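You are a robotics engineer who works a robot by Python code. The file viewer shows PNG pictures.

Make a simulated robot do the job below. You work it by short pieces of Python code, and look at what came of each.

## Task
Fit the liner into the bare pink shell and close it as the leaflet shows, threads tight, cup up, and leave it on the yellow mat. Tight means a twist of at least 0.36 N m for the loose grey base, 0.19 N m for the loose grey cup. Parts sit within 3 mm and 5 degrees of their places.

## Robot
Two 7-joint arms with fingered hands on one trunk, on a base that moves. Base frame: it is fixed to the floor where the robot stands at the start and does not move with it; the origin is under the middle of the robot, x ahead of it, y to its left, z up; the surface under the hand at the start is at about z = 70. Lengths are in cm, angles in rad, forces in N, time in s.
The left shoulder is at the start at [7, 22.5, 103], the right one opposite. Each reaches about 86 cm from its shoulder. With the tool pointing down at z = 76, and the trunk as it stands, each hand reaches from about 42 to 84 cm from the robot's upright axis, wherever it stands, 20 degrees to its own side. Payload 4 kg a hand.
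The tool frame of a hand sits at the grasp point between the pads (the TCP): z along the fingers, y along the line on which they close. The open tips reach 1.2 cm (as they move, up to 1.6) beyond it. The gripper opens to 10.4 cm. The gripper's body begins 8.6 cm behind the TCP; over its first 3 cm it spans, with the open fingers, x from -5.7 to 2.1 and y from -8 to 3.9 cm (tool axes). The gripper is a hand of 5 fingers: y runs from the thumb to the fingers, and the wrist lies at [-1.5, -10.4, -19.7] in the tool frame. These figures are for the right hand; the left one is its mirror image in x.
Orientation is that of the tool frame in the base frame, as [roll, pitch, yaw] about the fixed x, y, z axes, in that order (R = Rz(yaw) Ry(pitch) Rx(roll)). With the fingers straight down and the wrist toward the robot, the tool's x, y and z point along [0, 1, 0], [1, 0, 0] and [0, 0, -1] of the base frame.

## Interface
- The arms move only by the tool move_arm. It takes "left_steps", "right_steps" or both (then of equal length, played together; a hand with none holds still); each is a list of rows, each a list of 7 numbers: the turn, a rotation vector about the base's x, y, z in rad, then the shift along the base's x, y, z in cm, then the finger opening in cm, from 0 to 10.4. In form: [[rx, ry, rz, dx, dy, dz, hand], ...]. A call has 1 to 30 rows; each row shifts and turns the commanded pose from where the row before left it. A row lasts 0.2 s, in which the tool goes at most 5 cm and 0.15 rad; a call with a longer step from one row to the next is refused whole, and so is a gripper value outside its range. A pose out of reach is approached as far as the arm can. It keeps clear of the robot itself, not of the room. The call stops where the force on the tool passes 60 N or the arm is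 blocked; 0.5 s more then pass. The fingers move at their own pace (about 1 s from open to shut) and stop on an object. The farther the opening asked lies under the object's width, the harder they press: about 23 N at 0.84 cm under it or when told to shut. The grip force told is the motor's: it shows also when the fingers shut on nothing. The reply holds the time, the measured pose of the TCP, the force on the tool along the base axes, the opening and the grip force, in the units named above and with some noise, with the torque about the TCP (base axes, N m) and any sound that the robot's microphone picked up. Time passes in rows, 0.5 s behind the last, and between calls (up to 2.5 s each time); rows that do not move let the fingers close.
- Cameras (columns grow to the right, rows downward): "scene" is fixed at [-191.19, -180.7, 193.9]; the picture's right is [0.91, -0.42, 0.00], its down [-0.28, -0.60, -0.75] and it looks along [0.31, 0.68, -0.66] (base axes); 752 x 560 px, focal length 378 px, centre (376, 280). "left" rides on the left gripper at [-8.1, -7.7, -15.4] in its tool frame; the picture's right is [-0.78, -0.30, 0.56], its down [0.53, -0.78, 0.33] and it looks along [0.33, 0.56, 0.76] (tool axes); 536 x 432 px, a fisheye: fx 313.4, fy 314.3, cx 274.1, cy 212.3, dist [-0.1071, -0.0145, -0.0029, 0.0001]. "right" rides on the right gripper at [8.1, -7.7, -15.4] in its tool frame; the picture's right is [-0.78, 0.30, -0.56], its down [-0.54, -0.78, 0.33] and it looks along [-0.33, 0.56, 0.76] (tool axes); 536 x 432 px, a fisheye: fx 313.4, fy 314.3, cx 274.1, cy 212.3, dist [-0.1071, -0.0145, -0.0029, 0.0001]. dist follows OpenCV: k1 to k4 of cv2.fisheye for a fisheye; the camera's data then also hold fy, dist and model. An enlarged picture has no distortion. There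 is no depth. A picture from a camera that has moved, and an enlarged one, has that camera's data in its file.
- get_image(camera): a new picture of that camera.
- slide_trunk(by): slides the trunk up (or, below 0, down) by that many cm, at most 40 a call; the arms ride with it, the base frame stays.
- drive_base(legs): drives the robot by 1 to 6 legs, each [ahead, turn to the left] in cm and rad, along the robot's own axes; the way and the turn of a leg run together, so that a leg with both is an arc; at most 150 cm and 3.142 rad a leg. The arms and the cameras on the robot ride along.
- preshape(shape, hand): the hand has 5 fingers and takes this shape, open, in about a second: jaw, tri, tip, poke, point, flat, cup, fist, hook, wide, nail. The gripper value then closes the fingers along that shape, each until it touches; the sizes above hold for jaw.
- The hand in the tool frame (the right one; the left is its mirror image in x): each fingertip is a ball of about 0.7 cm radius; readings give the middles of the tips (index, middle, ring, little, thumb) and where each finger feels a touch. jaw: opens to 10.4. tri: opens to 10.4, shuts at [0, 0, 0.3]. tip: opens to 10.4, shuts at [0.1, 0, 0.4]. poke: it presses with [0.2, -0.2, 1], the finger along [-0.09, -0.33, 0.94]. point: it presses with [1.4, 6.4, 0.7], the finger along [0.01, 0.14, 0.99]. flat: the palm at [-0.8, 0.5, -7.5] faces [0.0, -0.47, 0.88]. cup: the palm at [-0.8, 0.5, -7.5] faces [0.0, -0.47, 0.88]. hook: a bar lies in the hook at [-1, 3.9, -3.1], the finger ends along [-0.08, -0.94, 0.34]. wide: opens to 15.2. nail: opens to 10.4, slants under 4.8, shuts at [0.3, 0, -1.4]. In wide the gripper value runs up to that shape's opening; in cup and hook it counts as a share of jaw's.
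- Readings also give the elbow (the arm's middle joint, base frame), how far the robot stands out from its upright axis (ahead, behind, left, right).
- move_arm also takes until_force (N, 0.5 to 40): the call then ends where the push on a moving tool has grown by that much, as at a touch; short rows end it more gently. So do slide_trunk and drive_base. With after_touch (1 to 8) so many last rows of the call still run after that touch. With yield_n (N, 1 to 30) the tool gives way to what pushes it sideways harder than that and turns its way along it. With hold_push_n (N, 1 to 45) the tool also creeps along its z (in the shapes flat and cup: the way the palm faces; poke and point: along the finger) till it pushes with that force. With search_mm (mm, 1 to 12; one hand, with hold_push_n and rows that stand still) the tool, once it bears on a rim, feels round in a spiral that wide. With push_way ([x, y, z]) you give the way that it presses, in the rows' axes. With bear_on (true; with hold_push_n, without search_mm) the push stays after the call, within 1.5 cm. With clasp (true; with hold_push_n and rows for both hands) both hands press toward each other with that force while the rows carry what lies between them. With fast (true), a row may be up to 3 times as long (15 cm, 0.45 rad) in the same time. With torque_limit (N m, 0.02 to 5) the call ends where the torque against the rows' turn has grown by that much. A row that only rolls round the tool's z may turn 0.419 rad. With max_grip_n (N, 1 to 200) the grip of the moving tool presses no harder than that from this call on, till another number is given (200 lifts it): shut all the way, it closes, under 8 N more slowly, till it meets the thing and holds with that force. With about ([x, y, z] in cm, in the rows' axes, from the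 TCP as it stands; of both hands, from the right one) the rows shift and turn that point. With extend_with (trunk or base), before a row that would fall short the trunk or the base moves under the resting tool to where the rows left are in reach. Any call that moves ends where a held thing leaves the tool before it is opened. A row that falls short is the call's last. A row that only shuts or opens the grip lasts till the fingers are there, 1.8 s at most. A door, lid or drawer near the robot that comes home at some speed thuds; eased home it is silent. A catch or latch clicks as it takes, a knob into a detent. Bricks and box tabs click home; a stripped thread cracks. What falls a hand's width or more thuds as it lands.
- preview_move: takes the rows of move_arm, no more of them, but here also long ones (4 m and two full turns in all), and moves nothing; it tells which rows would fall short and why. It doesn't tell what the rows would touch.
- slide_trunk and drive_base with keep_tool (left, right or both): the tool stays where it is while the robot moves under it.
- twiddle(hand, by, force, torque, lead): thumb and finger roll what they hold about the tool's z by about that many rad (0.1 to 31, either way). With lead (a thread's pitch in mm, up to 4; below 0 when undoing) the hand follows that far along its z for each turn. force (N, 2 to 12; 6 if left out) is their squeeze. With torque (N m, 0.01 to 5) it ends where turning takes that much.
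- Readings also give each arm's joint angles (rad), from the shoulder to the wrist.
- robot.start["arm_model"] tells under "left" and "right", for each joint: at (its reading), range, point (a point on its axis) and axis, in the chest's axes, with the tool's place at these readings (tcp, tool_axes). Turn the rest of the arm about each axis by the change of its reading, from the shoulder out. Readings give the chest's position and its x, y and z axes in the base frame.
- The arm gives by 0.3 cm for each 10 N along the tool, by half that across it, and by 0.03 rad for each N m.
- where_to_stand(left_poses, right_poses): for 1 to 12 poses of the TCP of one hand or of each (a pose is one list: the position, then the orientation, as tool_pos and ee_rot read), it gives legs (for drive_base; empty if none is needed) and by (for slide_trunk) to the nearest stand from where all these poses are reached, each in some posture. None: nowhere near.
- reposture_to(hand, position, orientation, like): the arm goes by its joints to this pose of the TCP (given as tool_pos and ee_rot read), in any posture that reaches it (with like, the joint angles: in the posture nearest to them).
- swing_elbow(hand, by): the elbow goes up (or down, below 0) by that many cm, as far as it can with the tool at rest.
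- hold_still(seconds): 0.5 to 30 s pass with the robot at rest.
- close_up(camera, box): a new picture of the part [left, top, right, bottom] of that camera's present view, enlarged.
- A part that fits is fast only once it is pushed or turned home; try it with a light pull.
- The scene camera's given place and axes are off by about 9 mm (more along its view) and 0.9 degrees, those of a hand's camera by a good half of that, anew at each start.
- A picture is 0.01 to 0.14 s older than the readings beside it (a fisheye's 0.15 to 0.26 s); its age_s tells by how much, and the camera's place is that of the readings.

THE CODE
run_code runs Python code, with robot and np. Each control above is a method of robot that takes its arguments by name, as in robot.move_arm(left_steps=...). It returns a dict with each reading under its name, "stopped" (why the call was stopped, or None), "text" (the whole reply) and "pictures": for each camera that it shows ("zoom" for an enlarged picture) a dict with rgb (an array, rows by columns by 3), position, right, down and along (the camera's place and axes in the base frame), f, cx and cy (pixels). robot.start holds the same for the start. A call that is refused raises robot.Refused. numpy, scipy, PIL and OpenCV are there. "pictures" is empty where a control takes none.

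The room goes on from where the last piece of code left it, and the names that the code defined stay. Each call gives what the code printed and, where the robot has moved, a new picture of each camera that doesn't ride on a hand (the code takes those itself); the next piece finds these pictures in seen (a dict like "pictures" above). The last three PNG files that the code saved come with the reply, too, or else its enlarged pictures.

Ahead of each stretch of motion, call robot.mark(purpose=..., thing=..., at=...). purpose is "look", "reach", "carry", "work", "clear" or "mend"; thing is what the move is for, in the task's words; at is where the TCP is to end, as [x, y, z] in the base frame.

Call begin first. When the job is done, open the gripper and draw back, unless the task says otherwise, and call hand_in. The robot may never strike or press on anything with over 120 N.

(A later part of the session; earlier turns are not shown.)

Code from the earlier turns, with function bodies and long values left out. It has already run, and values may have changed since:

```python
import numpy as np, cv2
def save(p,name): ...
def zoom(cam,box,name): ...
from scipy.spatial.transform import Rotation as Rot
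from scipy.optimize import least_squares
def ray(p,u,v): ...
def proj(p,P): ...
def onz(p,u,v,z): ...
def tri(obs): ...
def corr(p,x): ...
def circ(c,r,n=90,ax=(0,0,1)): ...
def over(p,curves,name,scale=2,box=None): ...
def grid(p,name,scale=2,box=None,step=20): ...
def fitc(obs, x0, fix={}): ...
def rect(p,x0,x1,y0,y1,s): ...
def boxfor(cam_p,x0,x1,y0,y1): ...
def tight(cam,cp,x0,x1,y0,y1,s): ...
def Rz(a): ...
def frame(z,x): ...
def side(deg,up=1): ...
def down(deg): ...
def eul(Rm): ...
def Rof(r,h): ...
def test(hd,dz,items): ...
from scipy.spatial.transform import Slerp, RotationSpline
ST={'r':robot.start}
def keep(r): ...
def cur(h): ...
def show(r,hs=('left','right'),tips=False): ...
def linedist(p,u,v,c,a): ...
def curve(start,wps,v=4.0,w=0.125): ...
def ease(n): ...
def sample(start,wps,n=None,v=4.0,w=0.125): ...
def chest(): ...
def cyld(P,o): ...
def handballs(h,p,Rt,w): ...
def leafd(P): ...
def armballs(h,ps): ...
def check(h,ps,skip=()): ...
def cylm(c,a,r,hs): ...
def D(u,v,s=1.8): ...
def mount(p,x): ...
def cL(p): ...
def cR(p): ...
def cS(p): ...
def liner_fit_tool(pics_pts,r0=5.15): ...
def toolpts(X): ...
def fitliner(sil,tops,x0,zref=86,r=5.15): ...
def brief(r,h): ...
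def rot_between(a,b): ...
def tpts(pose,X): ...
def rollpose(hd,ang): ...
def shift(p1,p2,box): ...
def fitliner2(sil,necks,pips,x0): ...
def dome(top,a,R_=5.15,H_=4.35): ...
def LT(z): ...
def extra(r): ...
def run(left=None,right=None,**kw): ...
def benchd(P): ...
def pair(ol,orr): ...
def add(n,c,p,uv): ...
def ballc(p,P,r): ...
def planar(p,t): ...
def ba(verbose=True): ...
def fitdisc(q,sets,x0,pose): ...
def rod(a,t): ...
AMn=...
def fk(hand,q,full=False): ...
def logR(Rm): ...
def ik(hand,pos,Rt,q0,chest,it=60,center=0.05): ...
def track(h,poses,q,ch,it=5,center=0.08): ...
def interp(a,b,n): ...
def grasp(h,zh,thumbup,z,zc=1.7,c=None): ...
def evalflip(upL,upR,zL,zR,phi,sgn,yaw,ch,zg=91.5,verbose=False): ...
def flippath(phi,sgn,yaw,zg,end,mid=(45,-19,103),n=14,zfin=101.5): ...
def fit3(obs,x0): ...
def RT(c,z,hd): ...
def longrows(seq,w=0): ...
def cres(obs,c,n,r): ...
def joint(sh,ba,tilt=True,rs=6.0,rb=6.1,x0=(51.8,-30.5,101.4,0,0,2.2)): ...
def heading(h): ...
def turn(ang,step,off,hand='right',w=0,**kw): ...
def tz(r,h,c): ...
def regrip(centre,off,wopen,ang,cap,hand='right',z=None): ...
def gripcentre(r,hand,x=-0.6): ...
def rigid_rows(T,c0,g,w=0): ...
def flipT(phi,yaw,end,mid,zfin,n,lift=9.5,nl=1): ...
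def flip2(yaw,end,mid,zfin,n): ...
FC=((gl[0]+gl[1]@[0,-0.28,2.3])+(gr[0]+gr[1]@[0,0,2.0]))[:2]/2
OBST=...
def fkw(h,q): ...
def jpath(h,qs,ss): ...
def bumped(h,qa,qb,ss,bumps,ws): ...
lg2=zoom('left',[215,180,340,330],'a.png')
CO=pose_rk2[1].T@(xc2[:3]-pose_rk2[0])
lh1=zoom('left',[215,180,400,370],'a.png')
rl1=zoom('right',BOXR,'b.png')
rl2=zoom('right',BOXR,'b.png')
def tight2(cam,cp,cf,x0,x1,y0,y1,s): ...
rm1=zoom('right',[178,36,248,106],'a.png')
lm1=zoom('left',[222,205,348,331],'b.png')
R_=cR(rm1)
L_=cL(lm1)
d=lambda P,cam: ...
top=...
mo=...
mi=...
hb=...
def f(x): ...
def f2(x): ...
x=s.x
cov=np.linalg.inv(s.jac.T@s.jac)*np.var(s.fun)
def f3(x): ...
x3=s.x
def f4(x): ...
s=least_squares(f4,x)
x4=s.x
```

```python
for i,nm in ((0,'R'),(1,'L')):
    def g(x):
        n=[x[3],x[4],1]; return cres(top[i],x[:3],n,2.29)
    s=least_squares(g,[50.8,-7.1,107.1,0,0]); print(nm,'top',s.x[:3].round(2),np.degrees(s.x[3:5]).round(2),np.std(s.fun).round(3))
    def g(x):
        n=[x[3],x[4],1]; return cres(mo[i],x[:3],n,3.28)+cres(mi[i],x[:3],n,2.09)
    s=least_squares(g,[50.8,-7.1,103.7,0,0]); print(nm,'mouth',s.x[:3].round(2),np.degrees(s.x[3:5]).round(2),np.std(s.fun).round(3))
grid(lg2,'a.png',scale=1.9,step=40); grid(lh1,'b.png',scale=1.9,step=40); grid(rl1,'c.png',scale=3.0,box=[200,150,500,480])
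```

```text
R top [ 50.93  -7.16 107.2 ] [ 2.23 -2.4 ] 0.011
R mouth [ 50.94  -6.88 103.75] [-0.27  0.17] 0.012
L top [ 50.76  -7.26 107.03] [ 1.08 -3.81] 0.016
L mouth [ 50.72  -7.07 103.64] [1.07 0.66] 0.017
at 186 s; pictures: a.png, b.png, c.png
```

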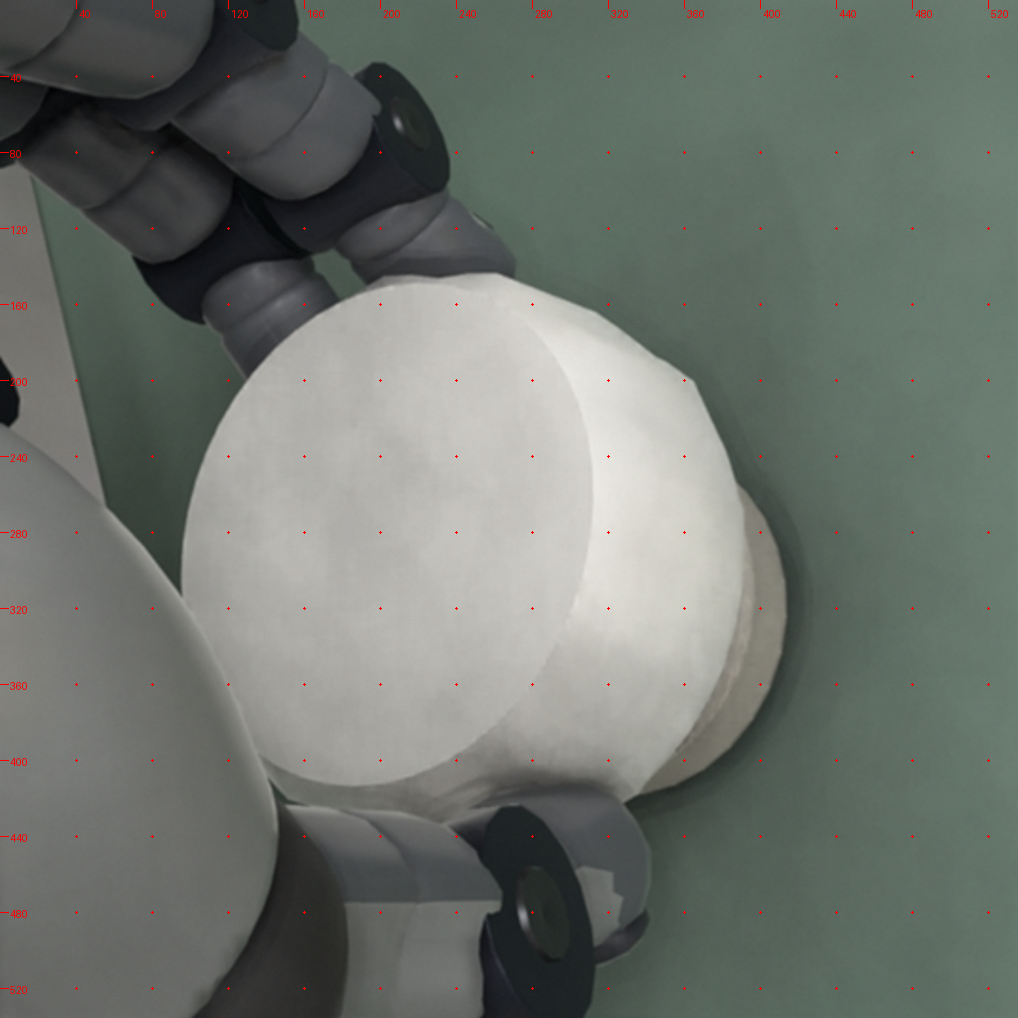

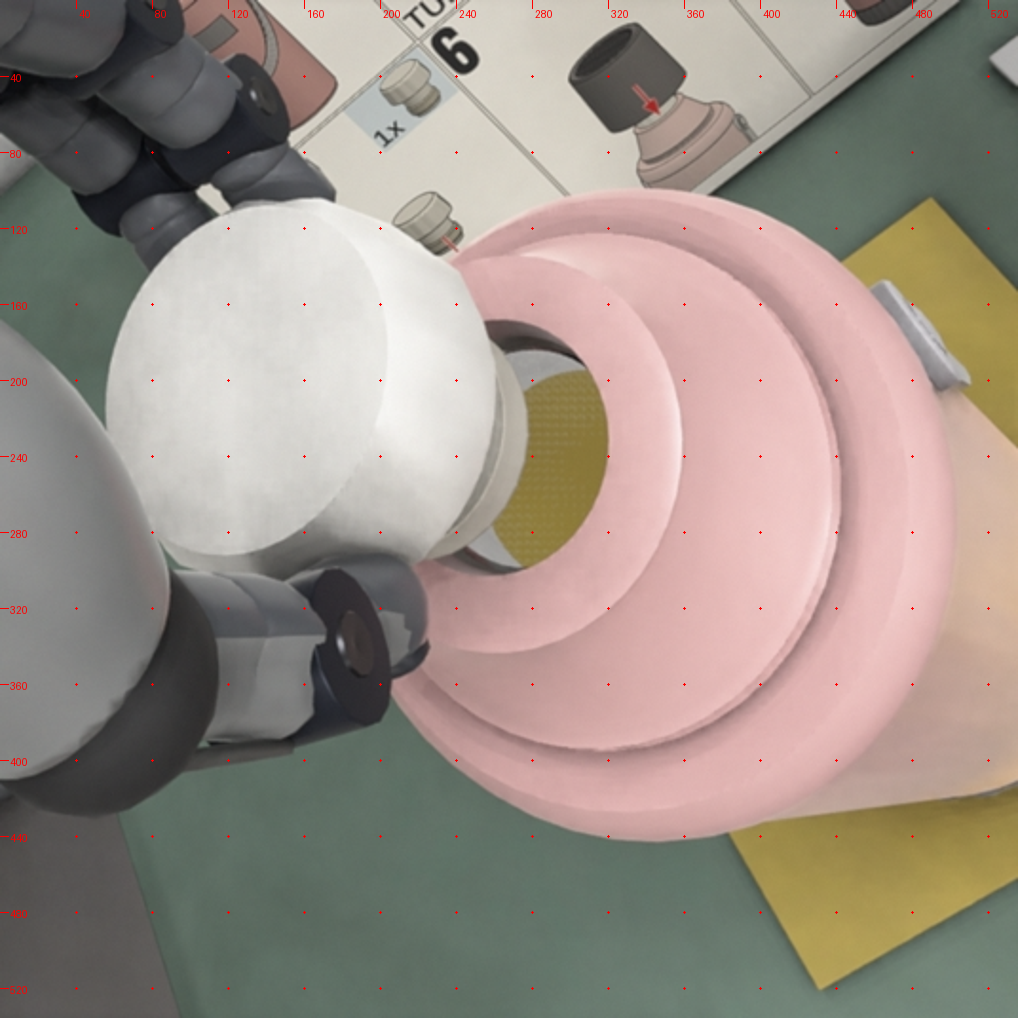

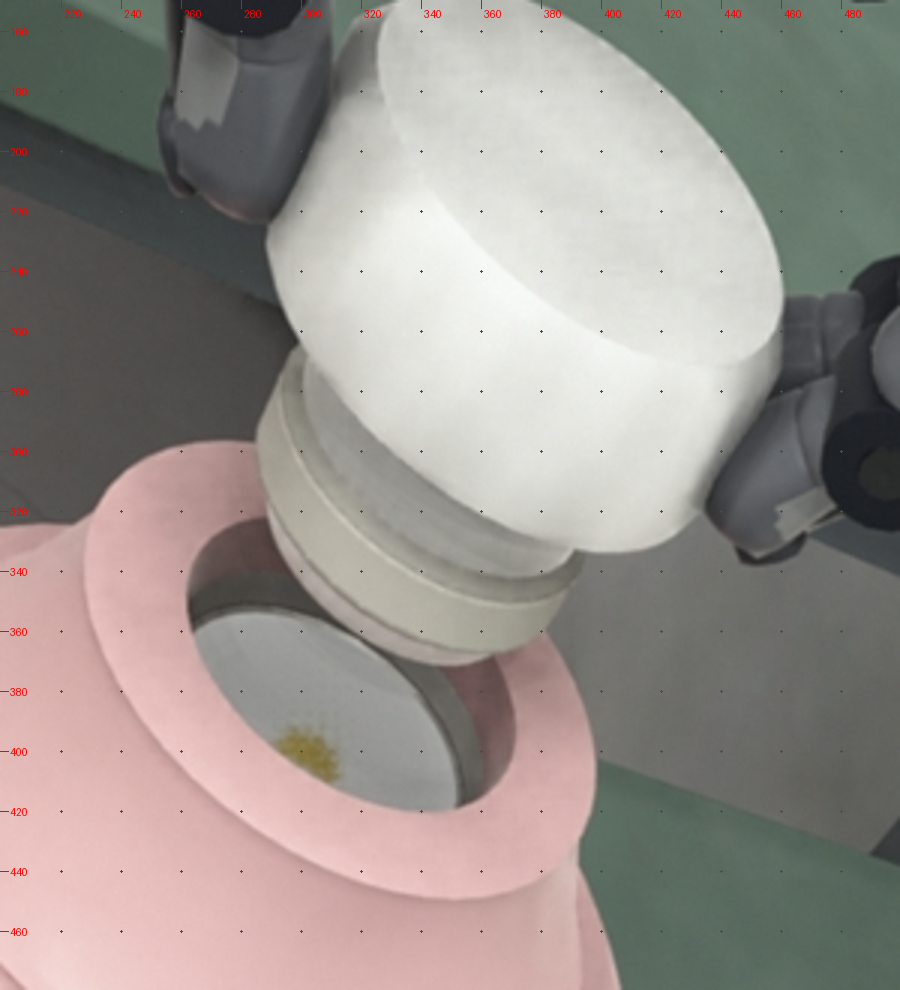

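```python
t1=d([(248,378),(210,445),(188,515),(181,590),(262,752),(310,779),(360,786),(420,777),(480,745),(540,682),(578,600),(594,510),(588,425),(560,360),(510,308),(430,282),(370,288),(300,322)],cL(lg2))
t2=d([(150,270),(120,328),(106,395),(107,425),(165,538),(200,552),(240,553),(290,535),(340,490),(373,430),(388,355),(380,295),(350,240),(300,210),(240,210),(190,232)],cL(lh1))
for nm,t,x0 in (('lg2',t1,[64,0,75,0,0]),('lh1',t2,[50.8,-7.1,110.6,0,0])):
    c0=onz(t[0][0],*np.mean([q[1:] for q in t],0),t[0][0]['position'][2]-14.5)
    s=least_squares(lambda x:cres(t,x[:3],[x[3],x[4],1],2.29),[*c0,0,0]); print(nm,s.x[:3].round(2),np.degrees(s.x[3:]).round(2),np.std(s.fun).round(3),(s.x[:3]-t[0][0]['position']).round(2))
print((np.array([50.76,-7.26,107.03])-L_['position']).round(2))
B=cR(rl1); e=lambda P:[(B,200+(u+.5)/3-.5,150+(v+.5)/3-.5) for u,v in P]
G={'top':e([(380,30),(385,95),(430,195),(510,283),(610,343),(710,366),(765,345),(785,295),(770,225),(720,140),(640,60)]),
'hb':e([(267,240),(285,310),(330,385),(400,460),(500,525),(600,551),(660,545)]),
'stem':e([(305,380),(312,430),(350,495),(420,550),(500,577),(560,565)]),
'rt':e([(288,390),(290,430),(315,485),(370,545),(440,587),(510,603),(560,595),(582,570)]),
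'rb':e([(256,440),(268,505),(310,572),(380,628),(460,653),(520,648),(555,618)]),
'tip':e([(267,520),(295,580),(340,625),(400,657),(450,666),(495,655)])}
ks=list(G)
def g(x):
    n=np.array([x[3],x[4],1]); n/=np.linalg.norm(n); o=cres(G['top'],x[:3],n,2.29)
    for i,k in enumerate(ks[1:]): o+=cres(G[k],x[:3]-n*x[5+2*i],n,x[6+2*i])
    return o
s=least_squares(g,[50.9,-7,110.7,0,0,2.2,2.6,3.9,1.6,3.9,1.9,4.5,1.9,4.9,1.6]); print(s.x[:3].round(2),np.degrees(s.x[3:5]).round(2),dict(zip(ks[1:],s.x[5:].reshape(-1,2).round(2).tolist())),np.std(s.fun).round(3))
```

```text
lg2 [73.63 17.5  74.99] [-1.36  0.06] 0.011 [  9.79   5.94 -14.06]
lh1 [ 50.87  -7.07 110.51] [0.14 0.13] 0.01 [ 10.44   4.81 -14.11]
[ 10.46   4.51 -14.06]
[ 51.11  -6.66 110.67] [-0.34 -0.79] {'hb': [2.21, 2.64], 'stem': [3.78, 1.68], 'rt': [3.95, 1.86], 'rb': [4.8, 1.89], 'tip': [5.38, 1.58]} 0.016
at 186 s; pictures: none, as the robot has not moved
```

```python
robot.mark(purpose='mend',thing='stopper',at=[50.8,-6.8,106.3])
p,Rt,_=cur('left')
ab=np.array([50.74,-6.96,102.3])-p
rv=np.array([-0.047,-0.028,0])*0.9
r=run(left=[[0,0,0,0,0,0.22,0],[*rv,0.09,-0.04,0,0],[0]*7,[0]*7],about=[float(v) for v in ab])
print(r['text'])
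rm2=zoom('right',[178,36,248,106],'a.png')
lm2=zoom('left',[222,205,348,331],'b.png')
grid(rm2,'a.png',scale=1.9,step=40); grid(lm2,'b.png',scale=1.9,step=40)
```

```text
time: 187.0
left_tool_pos: [50.67, -6.98, 106.3]
left_ee_rot: [3.105, 0.026, 1.187]
left_wrist_force: [-0.3, -0.5, 0.1]
left_mean force: [-0.03, 0.64, 0.46]
left_wrist_torque: [0.02, 0.03, 0.04]
left_width: 3.79
left_grasp_force: 23.0
left_shape: tri
left_fingertips: [[-0.92, 2.88, 0.4], [0.9, 2.74, 0.44], [2.56, -0.39, -6.55], [3.67, -0.68, -7.04], [0.0, -2.99, 0.24]]
left_touch: [[-0.87, 2.33, 0.48], [0.66, 2.37, 0.41], -, -, [-0.05, -2.54, 0.29]]
left_joint angles: [1.66, 0.744, -1.265, 2.126, -1.986, 1.665, -1.845]
left_elbow: [45.9, 28.5, 116.47]
right_tool_pos: [46.85, -28.18, 110.05]
right_ee_rot: [-3.141, -0.004, 2.355]
right_wrist_force: [0.5, 0.0, -1.3]
right_mean force: [-0.03, 0.37, -0.32]
right_wrist_torque: [0.0, -0.02, 0.01]
right_width: 9.27
right_grasp_force: 13.1
right_shape: wide
right_fingertips: [[0.56, 5.33, 0.41], [-1.1, 5.04, 0.47], [-2.83, 4.57, 0.1], [-4.19, 4.92, -1.5], [0.07, -5.46, 0.3]]
right_touch: [[0.45, 4.25, -0.92], [-1.0, 4.52, 0.43], [-2.59, 4.06, 0.2], -, [0.02, -4.71, -0.81]]
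right_joint angles: [1.452, 0.571, -0.876, 1.621, 1.59, -1.566, -0.138]
right_elbow: [18.91, -49.38, 111.61]
left joints allow a turn about the tool's z of: [0.873, -5.411]
trunk travel left (down, up): [-63.3, 30.7]
robot x, y, heading: [0.18, -0.03, -0.371]
stands out: [60.7, 27.0, 50.6, 47.2]
chest position: [-0.01, 0.02, 113.88]
chest axes: [[0.9308, -0.3656, -0.0003], [0.3656, 0.9308, 0.0003], [0.0001, -0.0003, 1.0]]
4.98 times; it has an f, cx and cy of its own (536, 536, 3)
3.89 times; it has an f, cx and cy of its own (536, 536, 3)
at 187 s; pictures: scene, a.png, b.png
```

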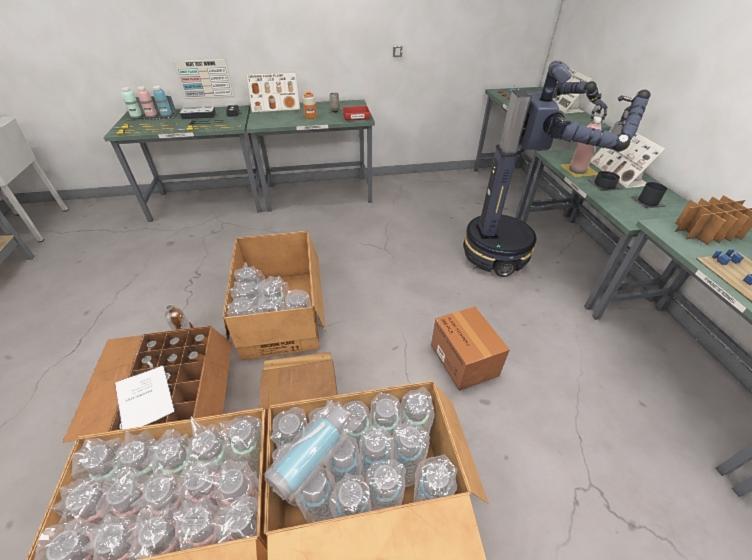

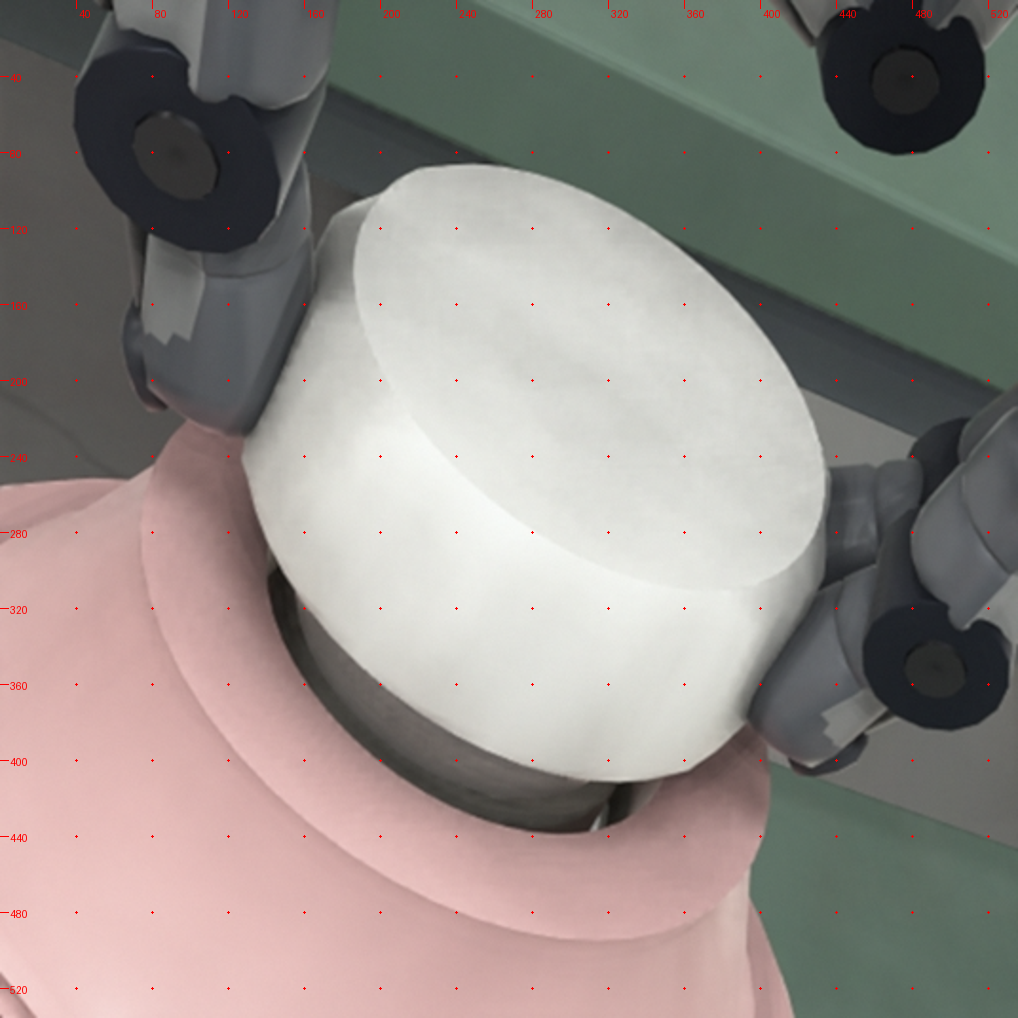

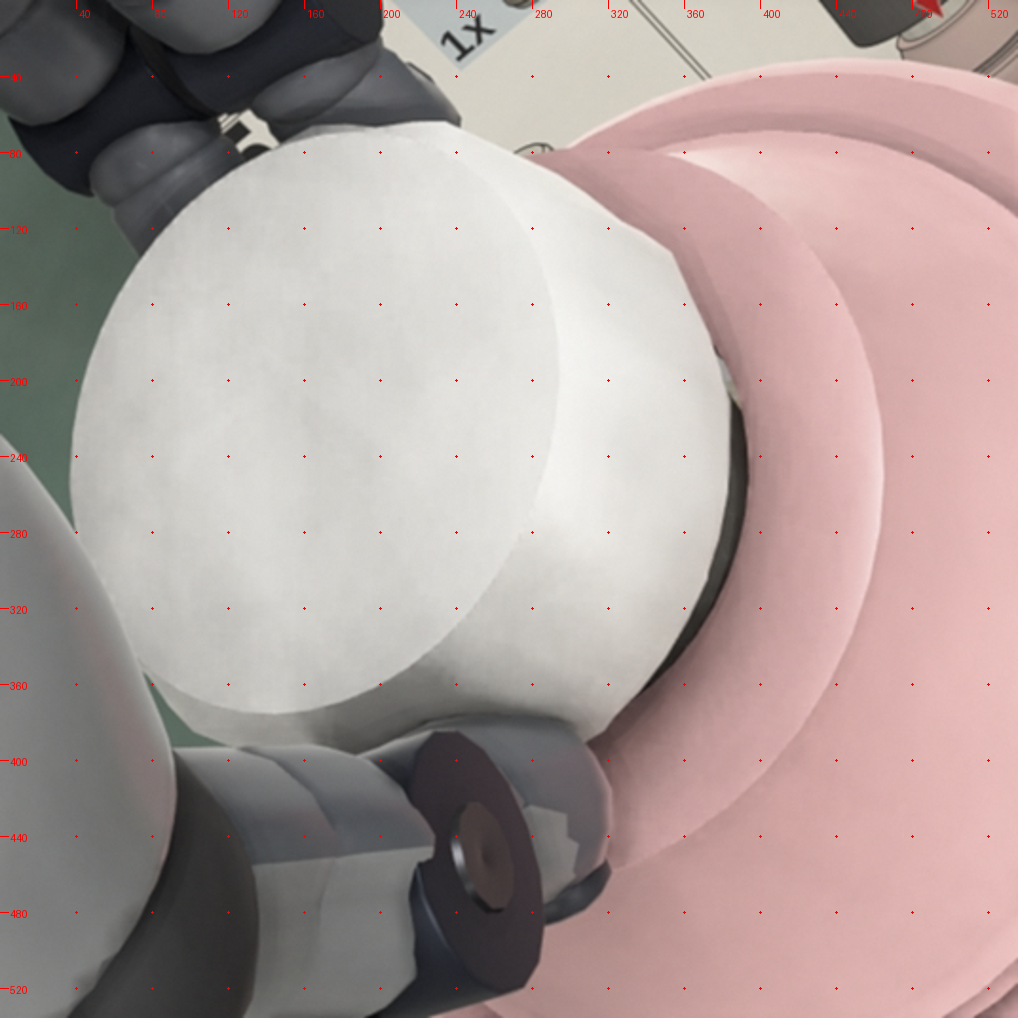

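```python
R_=cR(rm2);L_=cL(lm2)
top=[d([(425,168),(480,163),(550,176),(620,208),(690,258),(755,325),(802,395),(825,470),(820,530),(795,570),(740,589),(670,585),(590,558),(510,507),(440,440),(385,360),(356,290),(360,225),(385,188)],R_),
     d([(140,255),(102,325),(78,405),(70,480),(78,535),(155,675),(215,705),(275,713),(340,701),(410,664),(480,593),(528,512),(554,420),(558,340),(543,257),(500,185),(420,138),(350,135),(270,154),(200,196)],L_)]
mo=[d([(186,421),(155,462),(141,530),(152,610),(190,690),(250,768),(330,835),(420,890),(520,928),(600,940),(680,927),(738,885),(768,815)],R_),
    d([(560,150),(650,151),(720,175),(790,226),(840,295),(872,380),(883,470),(872,560),(840,655),(790,740),(720,812),(630,865)],L_)]
mi=[d([(268,590),(283,645),(320,703),(380,762),(450,808),(520,830),(570,832),(620,822)],R_),d([(738,400),(748,470),(741,540),(718,605),(685,655),(645,690)],L_)]
hb=[d([(243,458),(262,530),(298,595),(370,676),(460,738),(550,772),(620,781),(690,771)],R_),d([(672,252),(708,330),(730,402),(728,480),(710,570),(665,655),(600,732)],L_)]
s=least_squares(f2,np.r_[50.8,-6.9,103.55,0,0,3.4,0,0,0,0,2.1,3.1,2.1,2.3,2.0,0,0,0]); x=s.x
print('mouth',x[:3].round(2),'top rel',x[3:6].round(3),'tilt S',np.degrees(x[6:8]).round(2),'tilt M',np.degrees(x[8:10]).round(2),'radii',x[10:15].round(2),'bias',x[15:].round(2),'res',np.abs(s.fun).max().round(3),np.std(s.fun).round(3))
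for dep in (2.0,3.4,4.8): print(dep,(x[3:5]-x[6:8]*dep-x[8:10]*(x[5]-dep)).round(3))
```

```text
mouth [ 50.87  -6.99 103.7 ] top rel [-0.06  0.12  3.53] tilt S [0.25 0.1 ] tilt M [0.68 0.68] radii [2.29 3.28 2.08 2.6  2.21] bias [ 0.04  0.05 -0.01] res 0.051 0.015
2.0 [-0.09  0.1 ]
3.4 [-0.08  0.12]
4.8 [-0.07  0.13]
at 187 s; pictures: none, as the robot has not moved
```

```python
robot.mark(purpose='work',thing='stopper',at=[50.75,-7.1,105.0])
r=run(left=[[0,0,0,0.07,-0.12,-0.05,0]])
print(brief(r,'left'))
r=run(left=[[0]*7]*4,hold_push_n=24,search_mm=2,push_way=[0,0,-1])
print(r['text'])
rm3=zoom('right',[178,36,248,106],'a.png')
lm3=zoom('left',[222,205,348,331],'b.png')
grid(rm3,'a.png',scale=1.9,step=40); grid(lm3,'b.png',scale=1.9,step=40)
```

```text
left pos [50.86, -6.96, 106.17] F None [1.5, 0.4, -0.1] T [0.02, -0.02, -0.01] w 3.79 g 23.3 stop None
    tips [[-0.92, 2.88, 0.4], [0.9, 2.74, 0.44], [2.56, -0.39, -6.55], [3.67, -0.68, -7.04], [-0.13, -2.98, 0.28]]
    touch [[-0.94, 2.43, 0.46], [0.71, 2.32, 0.49], None, None, [-0.12, -2.51, 0.35]]
None
  >> the left tool went since the first touch: [0.14, -0.06, -0.99]
  >> heard: snap
  >> stopped in row 4 (left hand): it sank and bears again, or is held from two sides; the commanded pose is now the measured one
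time: 195.1
left_tool_pos: [50.99, -7.02, 105.16]
left_ee_rot: [3.114, 0.027, 1.183]
left_wrist_force: [-1.1, -0.1, 2.2]
left_mean force: [0.03, 0.23, 5.16]
left_wrist_torque: [0.05, 0.02, 0.05]
left_width: 3.81
left_grasp_force: 22.7
left_shape: tri
left_fingertips: [[-0.92, 2.88, 0.4], [1.0, 2.65, 0.33], [2.56, -0.39, -6.55], [3.67, -0.68, -7.04], [0.01, -2.98, 0.3]]
left_touch: [[-0.75, 2.51, 0.58], [0.97, 2.33, 0.55], -, -, [-0.14, -2.5, 0.43]]
left_joint angles: [1.641, 0.742, -1.278, 2.119, -2.005, 1.651, -1.848]
left_elbow: [46.03, 28.4, 116.12]
right_tool_pos: [46.85, -28.17, 110.0]
right_ee_rot: [-3.139, -0.004, 2.355]
right_wrist_force: [0.5, -0.2, 0.0]
right_mean force: [-0.03, 0.05, -0.44]
right_wrist_torque: [0.02, 0.0, 0.02]
right_width: 9.37
right_grasp_force: 12.6
right_shape: wide
right_fingertips: [[0.63, 5.36, 0.39], [-1.03, 4.98, 0.47], [-2.7, 4.61, 0.11], [-4.19, 4.92, -1.5], [0.07, -5.46, 0.3]]
right_touch: [[0.46, 4.29, -0.88], [-0.99, 4.51, 0.5], [-2.58, 4.06, 0.08], -, [0.01, -4.67, -0.72]]
right_joint angles: [1.45, 0.572, -0.876, 1.621, 1.59, -1.566, -0.138]
right_elbow: [18.88, -49.27, 111.52]
left joints allow a turn about the tool's z of: [0.873, -5.411]
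the left tool went since the first touch: [0.14, -0.06, -0.99]
trunk travel left (down, up): [-63.3, 30.7]
robot x, y, heading: [0.18, -0.03, -0.371]
stands out: [60.7, 27.0, 50.5, 47.2]
chest position: [0.0, 0.04, 113.85]
chest axes: [[0.9308, -0.3656, -0.0002], [0.3656, 0.9308, 0.0], [0.0002, -0.0001, 1.0]]
heard: snap
stopped in row 4 (left hand): it sank and bears again, or is held from two sides; the commanded pose is now the measured one
4.98 times; it has an f, cx and cy of its own (536, 536, 3)
3.89 times; it has an f, cx and cy of its own (536, 536, 3)
at 195 s; pictures: scene, a.png, b.png
```

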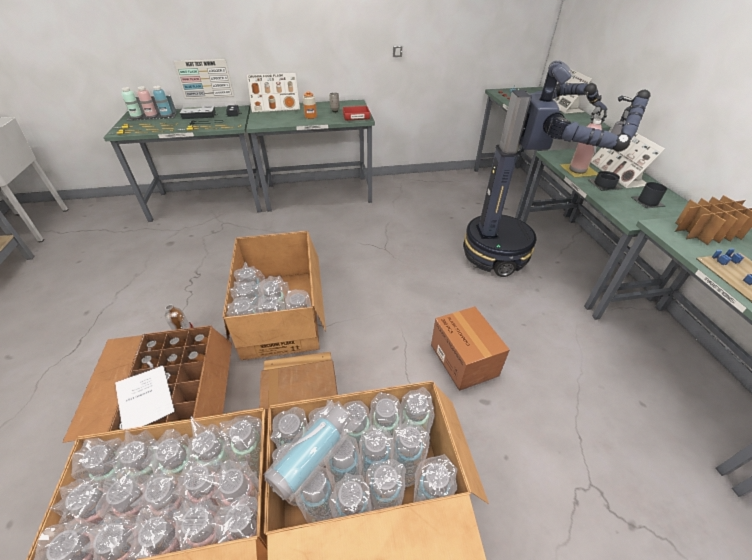

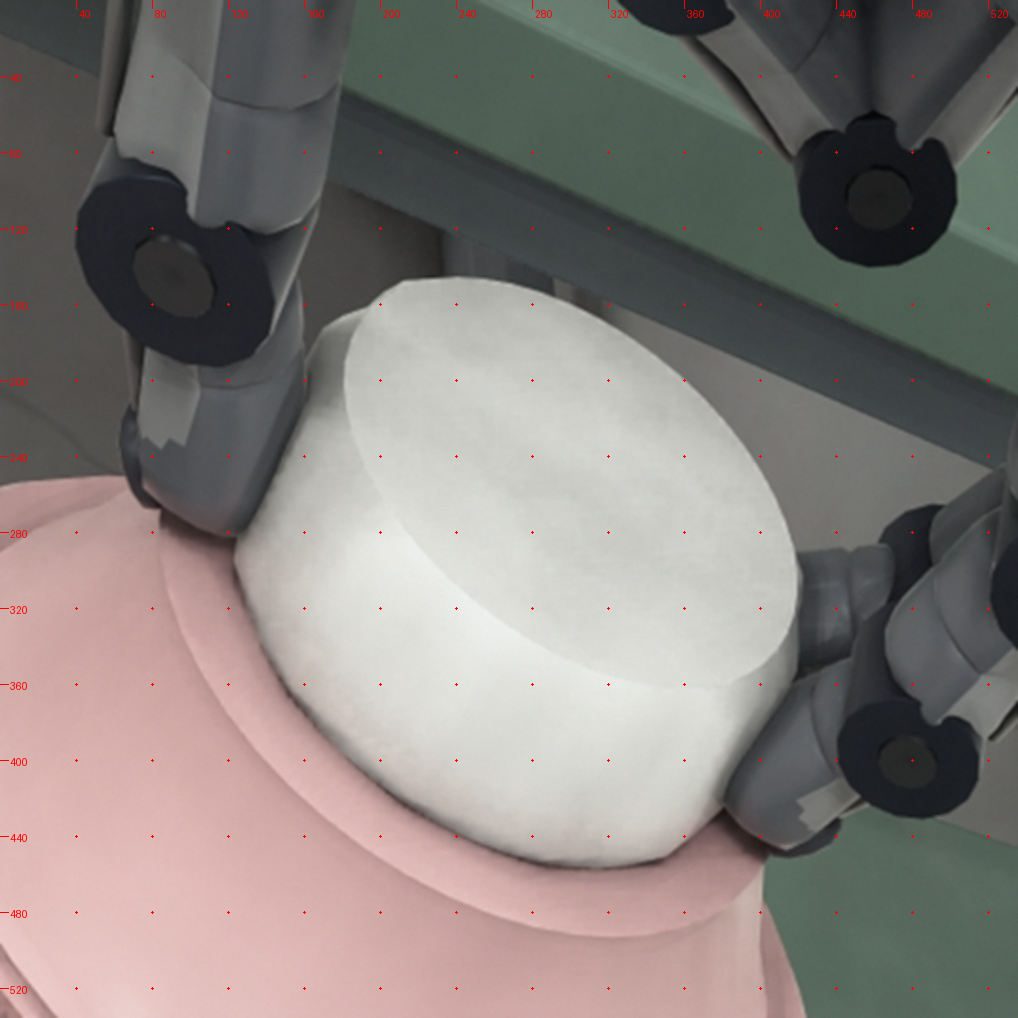

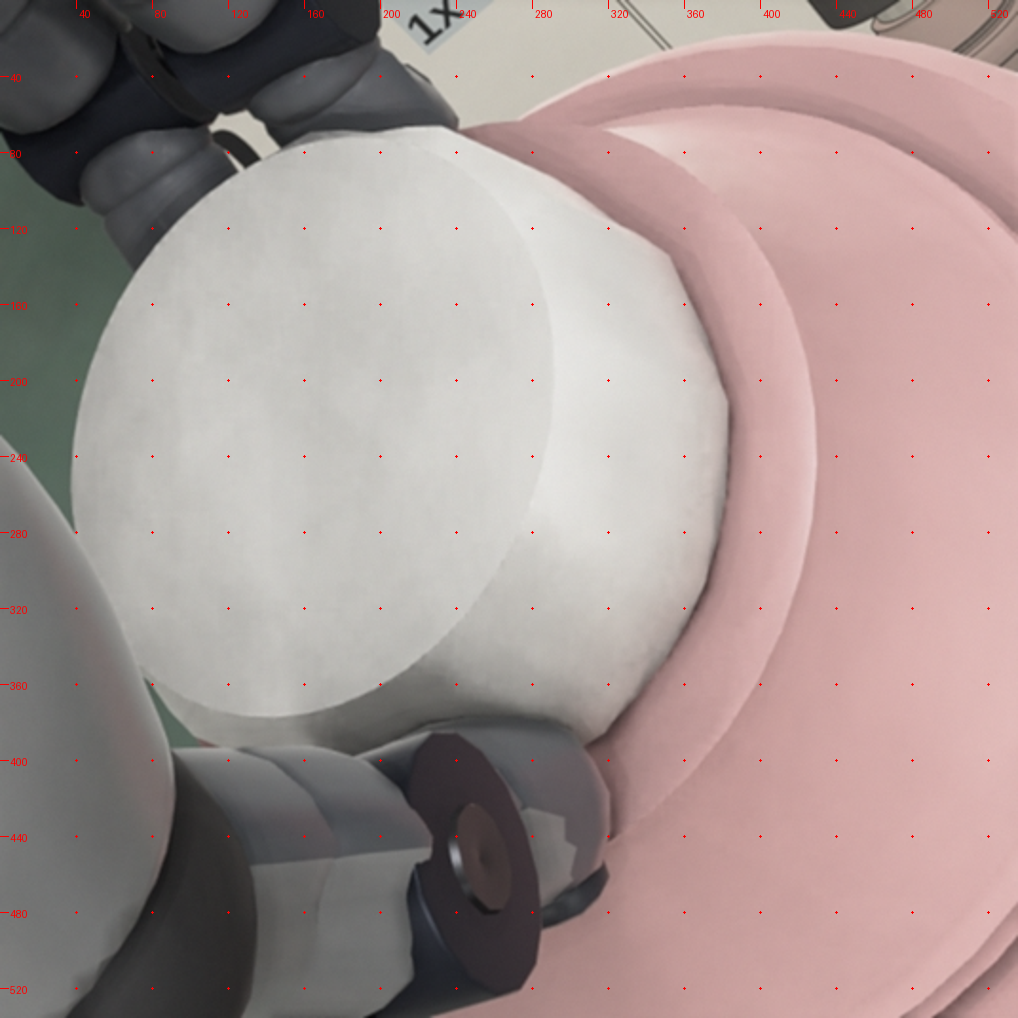

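```python
R_=cR(rm3);L_=cL(lm3)
top=[d([(402,281),(460,276),(530,289),(600,322),(670,372),(735,438),(780,510),(798,580),(793,635),(765,673),(710,688),(640,683),(560,656),(480,603),(415,535),(368,465),(345,395),(350,335),(372,300)],R_),
     d([(135,270),(103,330),(80,405),(71,485),(78,535),(155,680),(215,708),(270,716),(340,703),(410,662),(478,590),(525,508),(550,420),(552,340),(535,257),(490,185),(410,140),(340,140),(265,160),(195,203)],L_)]
mo=[d([(159,530),(168,600),(200,680),(255,757),(330,825),(420,880),(520,921),(610,937),(690,925),(750,885)],R_),
    d([(470,128),(520,121),(600,126),(670,152),(735,205),(785,280),(810,370),(817,460),(805,550),(775,640),(730,720),(670,790),(615,838)],L_)]
mi=[[],[]]
hb=[d([(234,560),(252,630),(290,695),(360,766),(450,828),(530,859),(600,868),(665,858)],R_),d([(670,255),(706,333),(728,402),(727,480),(709,572),(665,655),(600,735)],L_)]
s=least_squares(f2,np.r_[50.8,-6.9,103.55,0,0,2.4,0,0,0,0,2.1,3.1,2.1,2.3,2.0,0,0,0]); x=s.x
print('mouth',x[:3].round(2),'top rel',x[3:6].round(3),'tilt S',np.degrees(x[6:8]).round(2),'tilt M',np.degrees(x[8:10]).round(2),'radii',x[10:15].round(2),'bias',x[15:].round(2),'res',np.abs(s.fun).max().round(3),np.std(s.fun).round(3))
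print(OBST)
print(FC,CO)
```

```text
mouth [ 50.92  -7.21 103.7 ] top rel [0.07 0.08 2.38] tilt S [1.48 0.39] tilt M [1.05 1.8 ] radii [    2.29     3.22 -1270.5      2.61     2.15] bias [0.01 0.09 0.07] res 0.05 0.016
{'flask': (array([50.81, -6.78]), 6.3, 69, 99), 'holder': (array([ 51.8, -30.5]), 7, 69, 76.5), 'lholder': (array([ 57.9, -58.8]), 6, 69, 81), 'neck': (array([50.81, -6.78]), 4.0, 99, 103.7)}
[50.81 -6.78] [-0.44 -0.16  0.  ]
at 195 s; pictures: none, as the robot has not moved
```

```python
print(AMn['left']['rg'].round(2).tolist()); print(AMn['right']['rg'].round(2).tolist())
rn1=zoom('right',[90,30,290,240],'a.png')
sn1=zoom('scene',[560,95,640,185],'b.png')
p,Rt,w=cur('left'); q0=np.array(ST['r']['left_joint angles'])
FC=np.array([50.9,-7.05])
for zh in (-60,-75,-90,-105):
  for z in (80,84):
    g,Rg=grasp('left',zh,True,z,c=FC)
    pre=g-Rg[:,2]*9
    Rm=Rot.from_matrix(np.array([Rt,Rg])); Rmid=Slerp([0,1],Rm)(0.55).as_matrix()
    wps=[(p+[0,0,3.5],Rt,8),(np.array([*(FC-Rg[:2,2]*11),104]),Rmid,12),(pre+[0,0,3]-Rg[:,2]*3,Rg,15),(g,Rg,15)]
    rows,ps=sample((p,Rt,8),wps)
    print(zh,z,end=' '); o=check('left',ps,skip=('flask','neck'))
```

```text
[[-1.15, 2.97], [-0.4, 2.57], [-2.57, 2.57], [0.03, 2.51], [-2.86, 2.86], [-2.01, 2.01], [-3.0, 3.0]]
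[[-1.15, 2.97], [-0.4, 2.57], [-2.57, 2.57], [0.03, 2.51], [-2.86, 2.86], [-2.01, 2.01], [-3.0, 3.0]]
1.66 times; it has an f, cx and cy of its own (536, 536, 3)
6.22 times; it has an f, cx and cy of its own (560, 752, 3)
-60 80 left 19 rows; clear {'table': (3.9, 19, 11)} maxerr [37.28  1.5 ] q end [ 1.48 -0.05 -2.57  1.98 -2.86  2.01  1.47] elb [ 44.02   3.84 109.11]
-60 84 left 18 rows; clear {'table': (7.8, 18, 11)} maxerr [70.54  2.85] q end [ 1.6  -0.07 -2.57  2.11 -2.86  2.01  1.48] elb [ 44.12   3.32 113.06]
-75 80 left 19 rows; clear {'table': (3.5, 19, 11)} maxerr [38.36  1.16] q end [ 2.74  2.57 -2.57  2.51 -2.86  0.27 -2.05] elb [13.32 39.28 88.23]
-75 84 left 18 rows; clear {'table': (7.5, 18, 11)} maxerr [35.37  0.97] q end [ 2.77  2.57 -2.57  2.51 -2.86  0.36 -1.86] elb [13.95 39.03 88.  ]
-90 80 left 19 rows; clear {'lbench': (3.9, 14, 13), 'table': (3.5, 19, 11)} maxerr [11.05  0.26] q end [ 0.49  0.96 -1.39  1.75 -1.67 -0.68 -2.15] elb [33.5  38.99 96.02]
-90 84 left 17 rows; clear {'lbench': (4.2, 13, 13), 'table': (7.4, 17, 13)} maxerr [10.26  0.25] q end [ 0.57  1.04 -1.43  1.88 -1.53 -0.66 -2.25] elb [34.3  40.21 98.5 ]
-105 80 left 19 rows; clear {'leaflet': (9.5, 18, 5), 'lbench': (-1.3, 14, 13), 'table': (3.0, 19, 13)} maxerr [0.59 0.15] q end [-0.04  0.04  0.25  1.59 -1.51  1.06 -3.  ] elb [15.9  20.07 80.85]
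-105 84 left 17 rows; clear {'lbench': (-1.1, 13, 13), 'table': (7.0, 17, 13)} maxerr [0.51 0.13] q end [-0.07  0.15  0.16  1.72 -1.49  0.95 -3.  ] elb [16.38 23.33 81.2 ]
at 195 s; pictures: a.png, b.png
```

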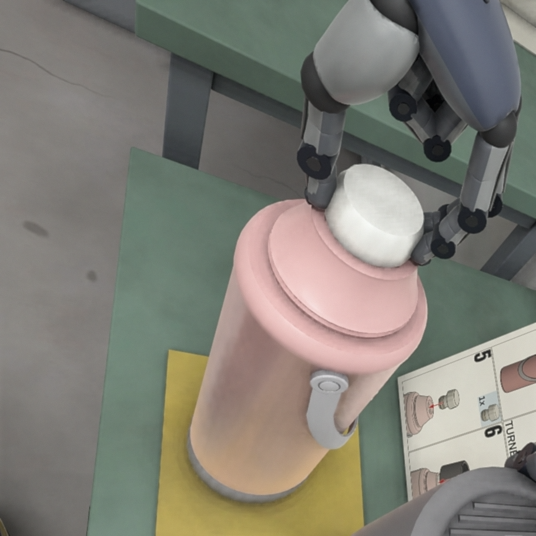

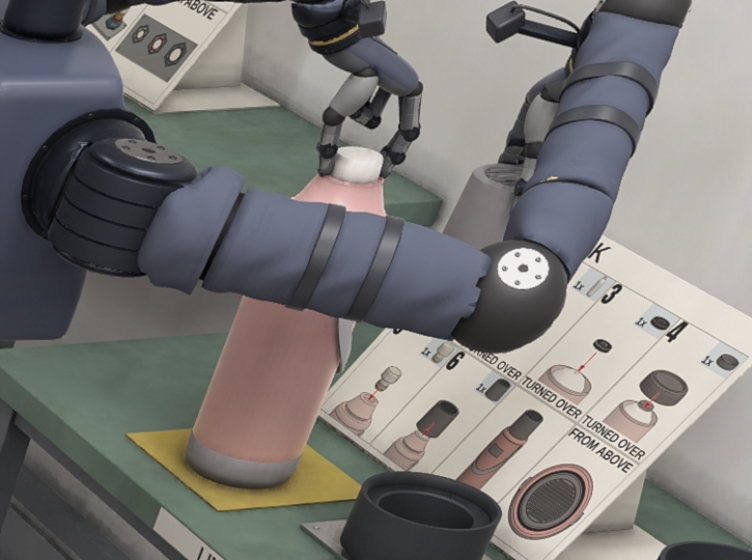

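```python
def grasp2(zh,pitch,thumbup,z,zc=1.7,c=None):
    c=FC if c is None else c
    R0=side(zh,-1 if thumbup else 1); a=np.radians(zh); hor=np.array([np.cos(a),np.sin(a),0]); ax=np.cross([0,0,1],hor)
    Rg=Rot.from_rotvec(ax*np.radians(pitch)).as_matrix()@R0
    return np.array([*c,z])-hor*zc-Rg[:,1]*-0.25,Rg
rg=AMn['left']['rg']; rng=np.random.default_rng(0)
for up in (True,False):
  for pitch in (0,20,35):
    for zh in (-60,-80,-100,-120):
        g,Rg=grasp2(zh,pitch,up,89); best=[]
        for k in range(14):
            q,e,el,wr=ik('left',g,Rg,q0+rng.normal(0,0.8,7)*(k>0),chest(),it=60,center=0.05)
            if e[0]<0.1 and e[1]<0.01:
                m=np.minimum(q-rg[:,0],rg[:,1]-q).min(); best.append((round(float(np.abs(q-q0).sum()),1),round(float(m),2),q.round(2).tolist(),el.round(0).tolist(),wr.round(0).tolist()))
        best.sort(); print(up,pitch,zh,best[0] if best else None)
```

```text
True 0 -60 (6.7, 0.2, [0.9, 0.85, -1.87, 2.17, -0.88, -1.52, -2.81], [40.0, 34.0, 99.0], [31.0, 6.0, 88.0])
True 0 -80 (5.5, 0.41, [-0.28, 0.32, -0.13, 2.11, -2.4, 0.23, -2.03], [12.0, 30.0, 83.0], [37.0, 12.0, 88.0])
True 0 -100 (4.0, 0.59, [0.43, 1.09, -1.08, 1.92, -1.95, -0.35, -1.83], [32.0, 42.0, 99.0], [45.0, 16.0, 88.0])
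True 0 -120 (5.2, 0.51, [1.23, 1.03, -1.97, 1.65, -2.35, -0.72, -1.19], [41.0, 38.0, 107.0], [53.0, 17.0, 88.0])
True 20 -60 (8.8, 0.18, [0.03, 0.63, -0.69, 2.34, 2.59, 1.12, -0.73], [24.0, 35.0, 87.0], [32.0, 6.0, 94.0])
True 20 -80 (5.4, 0.0, [-0.17, 0.44, -0.18, 2.27, -2.86, 0.68, -1.64], [17.0, 32.0, 84.0], [37.0, 12.0, 94.0])
True 20 -100 (4.1, 0.43, [0.07, 0.9, -0.42, 2.09, -2.18, 0.36, -1.91], [27.0, 41.0, 93.0], [44.0, 15.0, 94.0])
True 20 -120 (4.7, 0.38, [1.55, 1.08, -2.19, 1.82, -2.4, -0.4, -1.25], [41.0, 39.0, 112.0], [52.0, 16.0, 94.0])
True 35 -60 None
True 35 -80 None
True 35 -100 (3.9, 0.34, [0.2, 0.92, -0.46, 2.18, -2.39, 0.7, -1.77], [30.0, 40.0, 94.0], [44.0, 13.0, 99.0])
True 35 -120 (4.1, 0.44, [0.82, 1.13, -1.13, 1.93, -1.42, 0.41, -2.56], [37.0, 41.0, 104.0], [51.0, 14.0, 99.0])
False 0 -60 (5.9, 0.66, [0.8, 1.15, -1.39, 1.86, 0.11, 0.66, -0.69], [36.0, 42.0, 104.0], [49.0, 17.0, 90.0])
False 0 -80 (5.8, 0.82, [0.64, 0.95, -0.97, 1.55, -0.41, 1.18, -0.23], [36.0, 38.0, 98.0], [57.0, 16.0, 90.0])
False 0 -100 (4.9, 0.37, [0.93, 0.77, -1.21, 1.18, -0.39, 1.64, -0.27], [42.0, 31.0, 99.0], [65.0, 12.0, 90.0])
False 0 -120 None
False 20 -60 (6.2, 0.56, [0.79, 1.16, -1.18, 1.96, -0.6, 0.56, 0.28], [36.0, 42.0, 104.0], [50.0, 15.0, 97.0])
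False 20 -80 (5.6, 0.85, [1.04, 1.05, -1.38, 1.66, -0.47, 1.04, 0.1], [40.0, 38.0, 105.0], [58.0, 14.0, 97.0])
False 20 -100 (4.9, 0.49, [1.09, 0.83, -1.32, 1.32, -0.55, 1.52, 0.04], [43.0, 32.0, 103.0], [64.0, 11.0, 97.0])
False 20 -120 (5.3, 0.06, [1.2, 0.57, -1.39, 0.94, -0.63, 1.95, -0.13], [46.0, 24.0, 104.0], [70.0, 5.0, 97.0])
False 35 -60 (6.1, 0.55, [0.87, 1.11, -1.11, 1.96, -1.02, 0.73, 0.9], [37.0, 40.0, 104.0], [51.0, 13.0, 102.0])
False 35 -80 (5.5, 0.83, [1.11, 1.01, -1.33, 1.69, -0.73, 1.1, 0.51], [41.0, 37.0, 106.0], [58.0, 11.0, 102.0])
False 35 -100 (4.9, 0.5, [1.2, 0.82, -1.37, 1.39, -0.71, 1.51, 0.3], [44.0, 31.0, 106.0], [64.0, 8.0, 102.0])
False 35 -120 (5.2, 0.17, [1.36, 0.6, -1.58, 1.07, -0.66, 1.83, 0.02], [47.0, 24.0, 108.0], [68.0, 3.0, 102.0])
at 195 s; pictures: none, as the robot has not moved
```

```python
rn2=zoom('right',[140,125,220,205],'a.png'); grid(rn2,'a.png',scale=1.8,step=40)
sn2=zoom('scene',[575,128,615,168],'b.png')
ln2=robot.get_image(camera='left')['pictures']['left']; save(ln2,'c.png')
```

```text
5.48 times; it has an f, cx and cy of its own (536, 536, 3)
14.00 times; it has an f, cx and cy of its own (560, 752, 3)
at 195 s; pictures: a.png, b.png, c.png
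```

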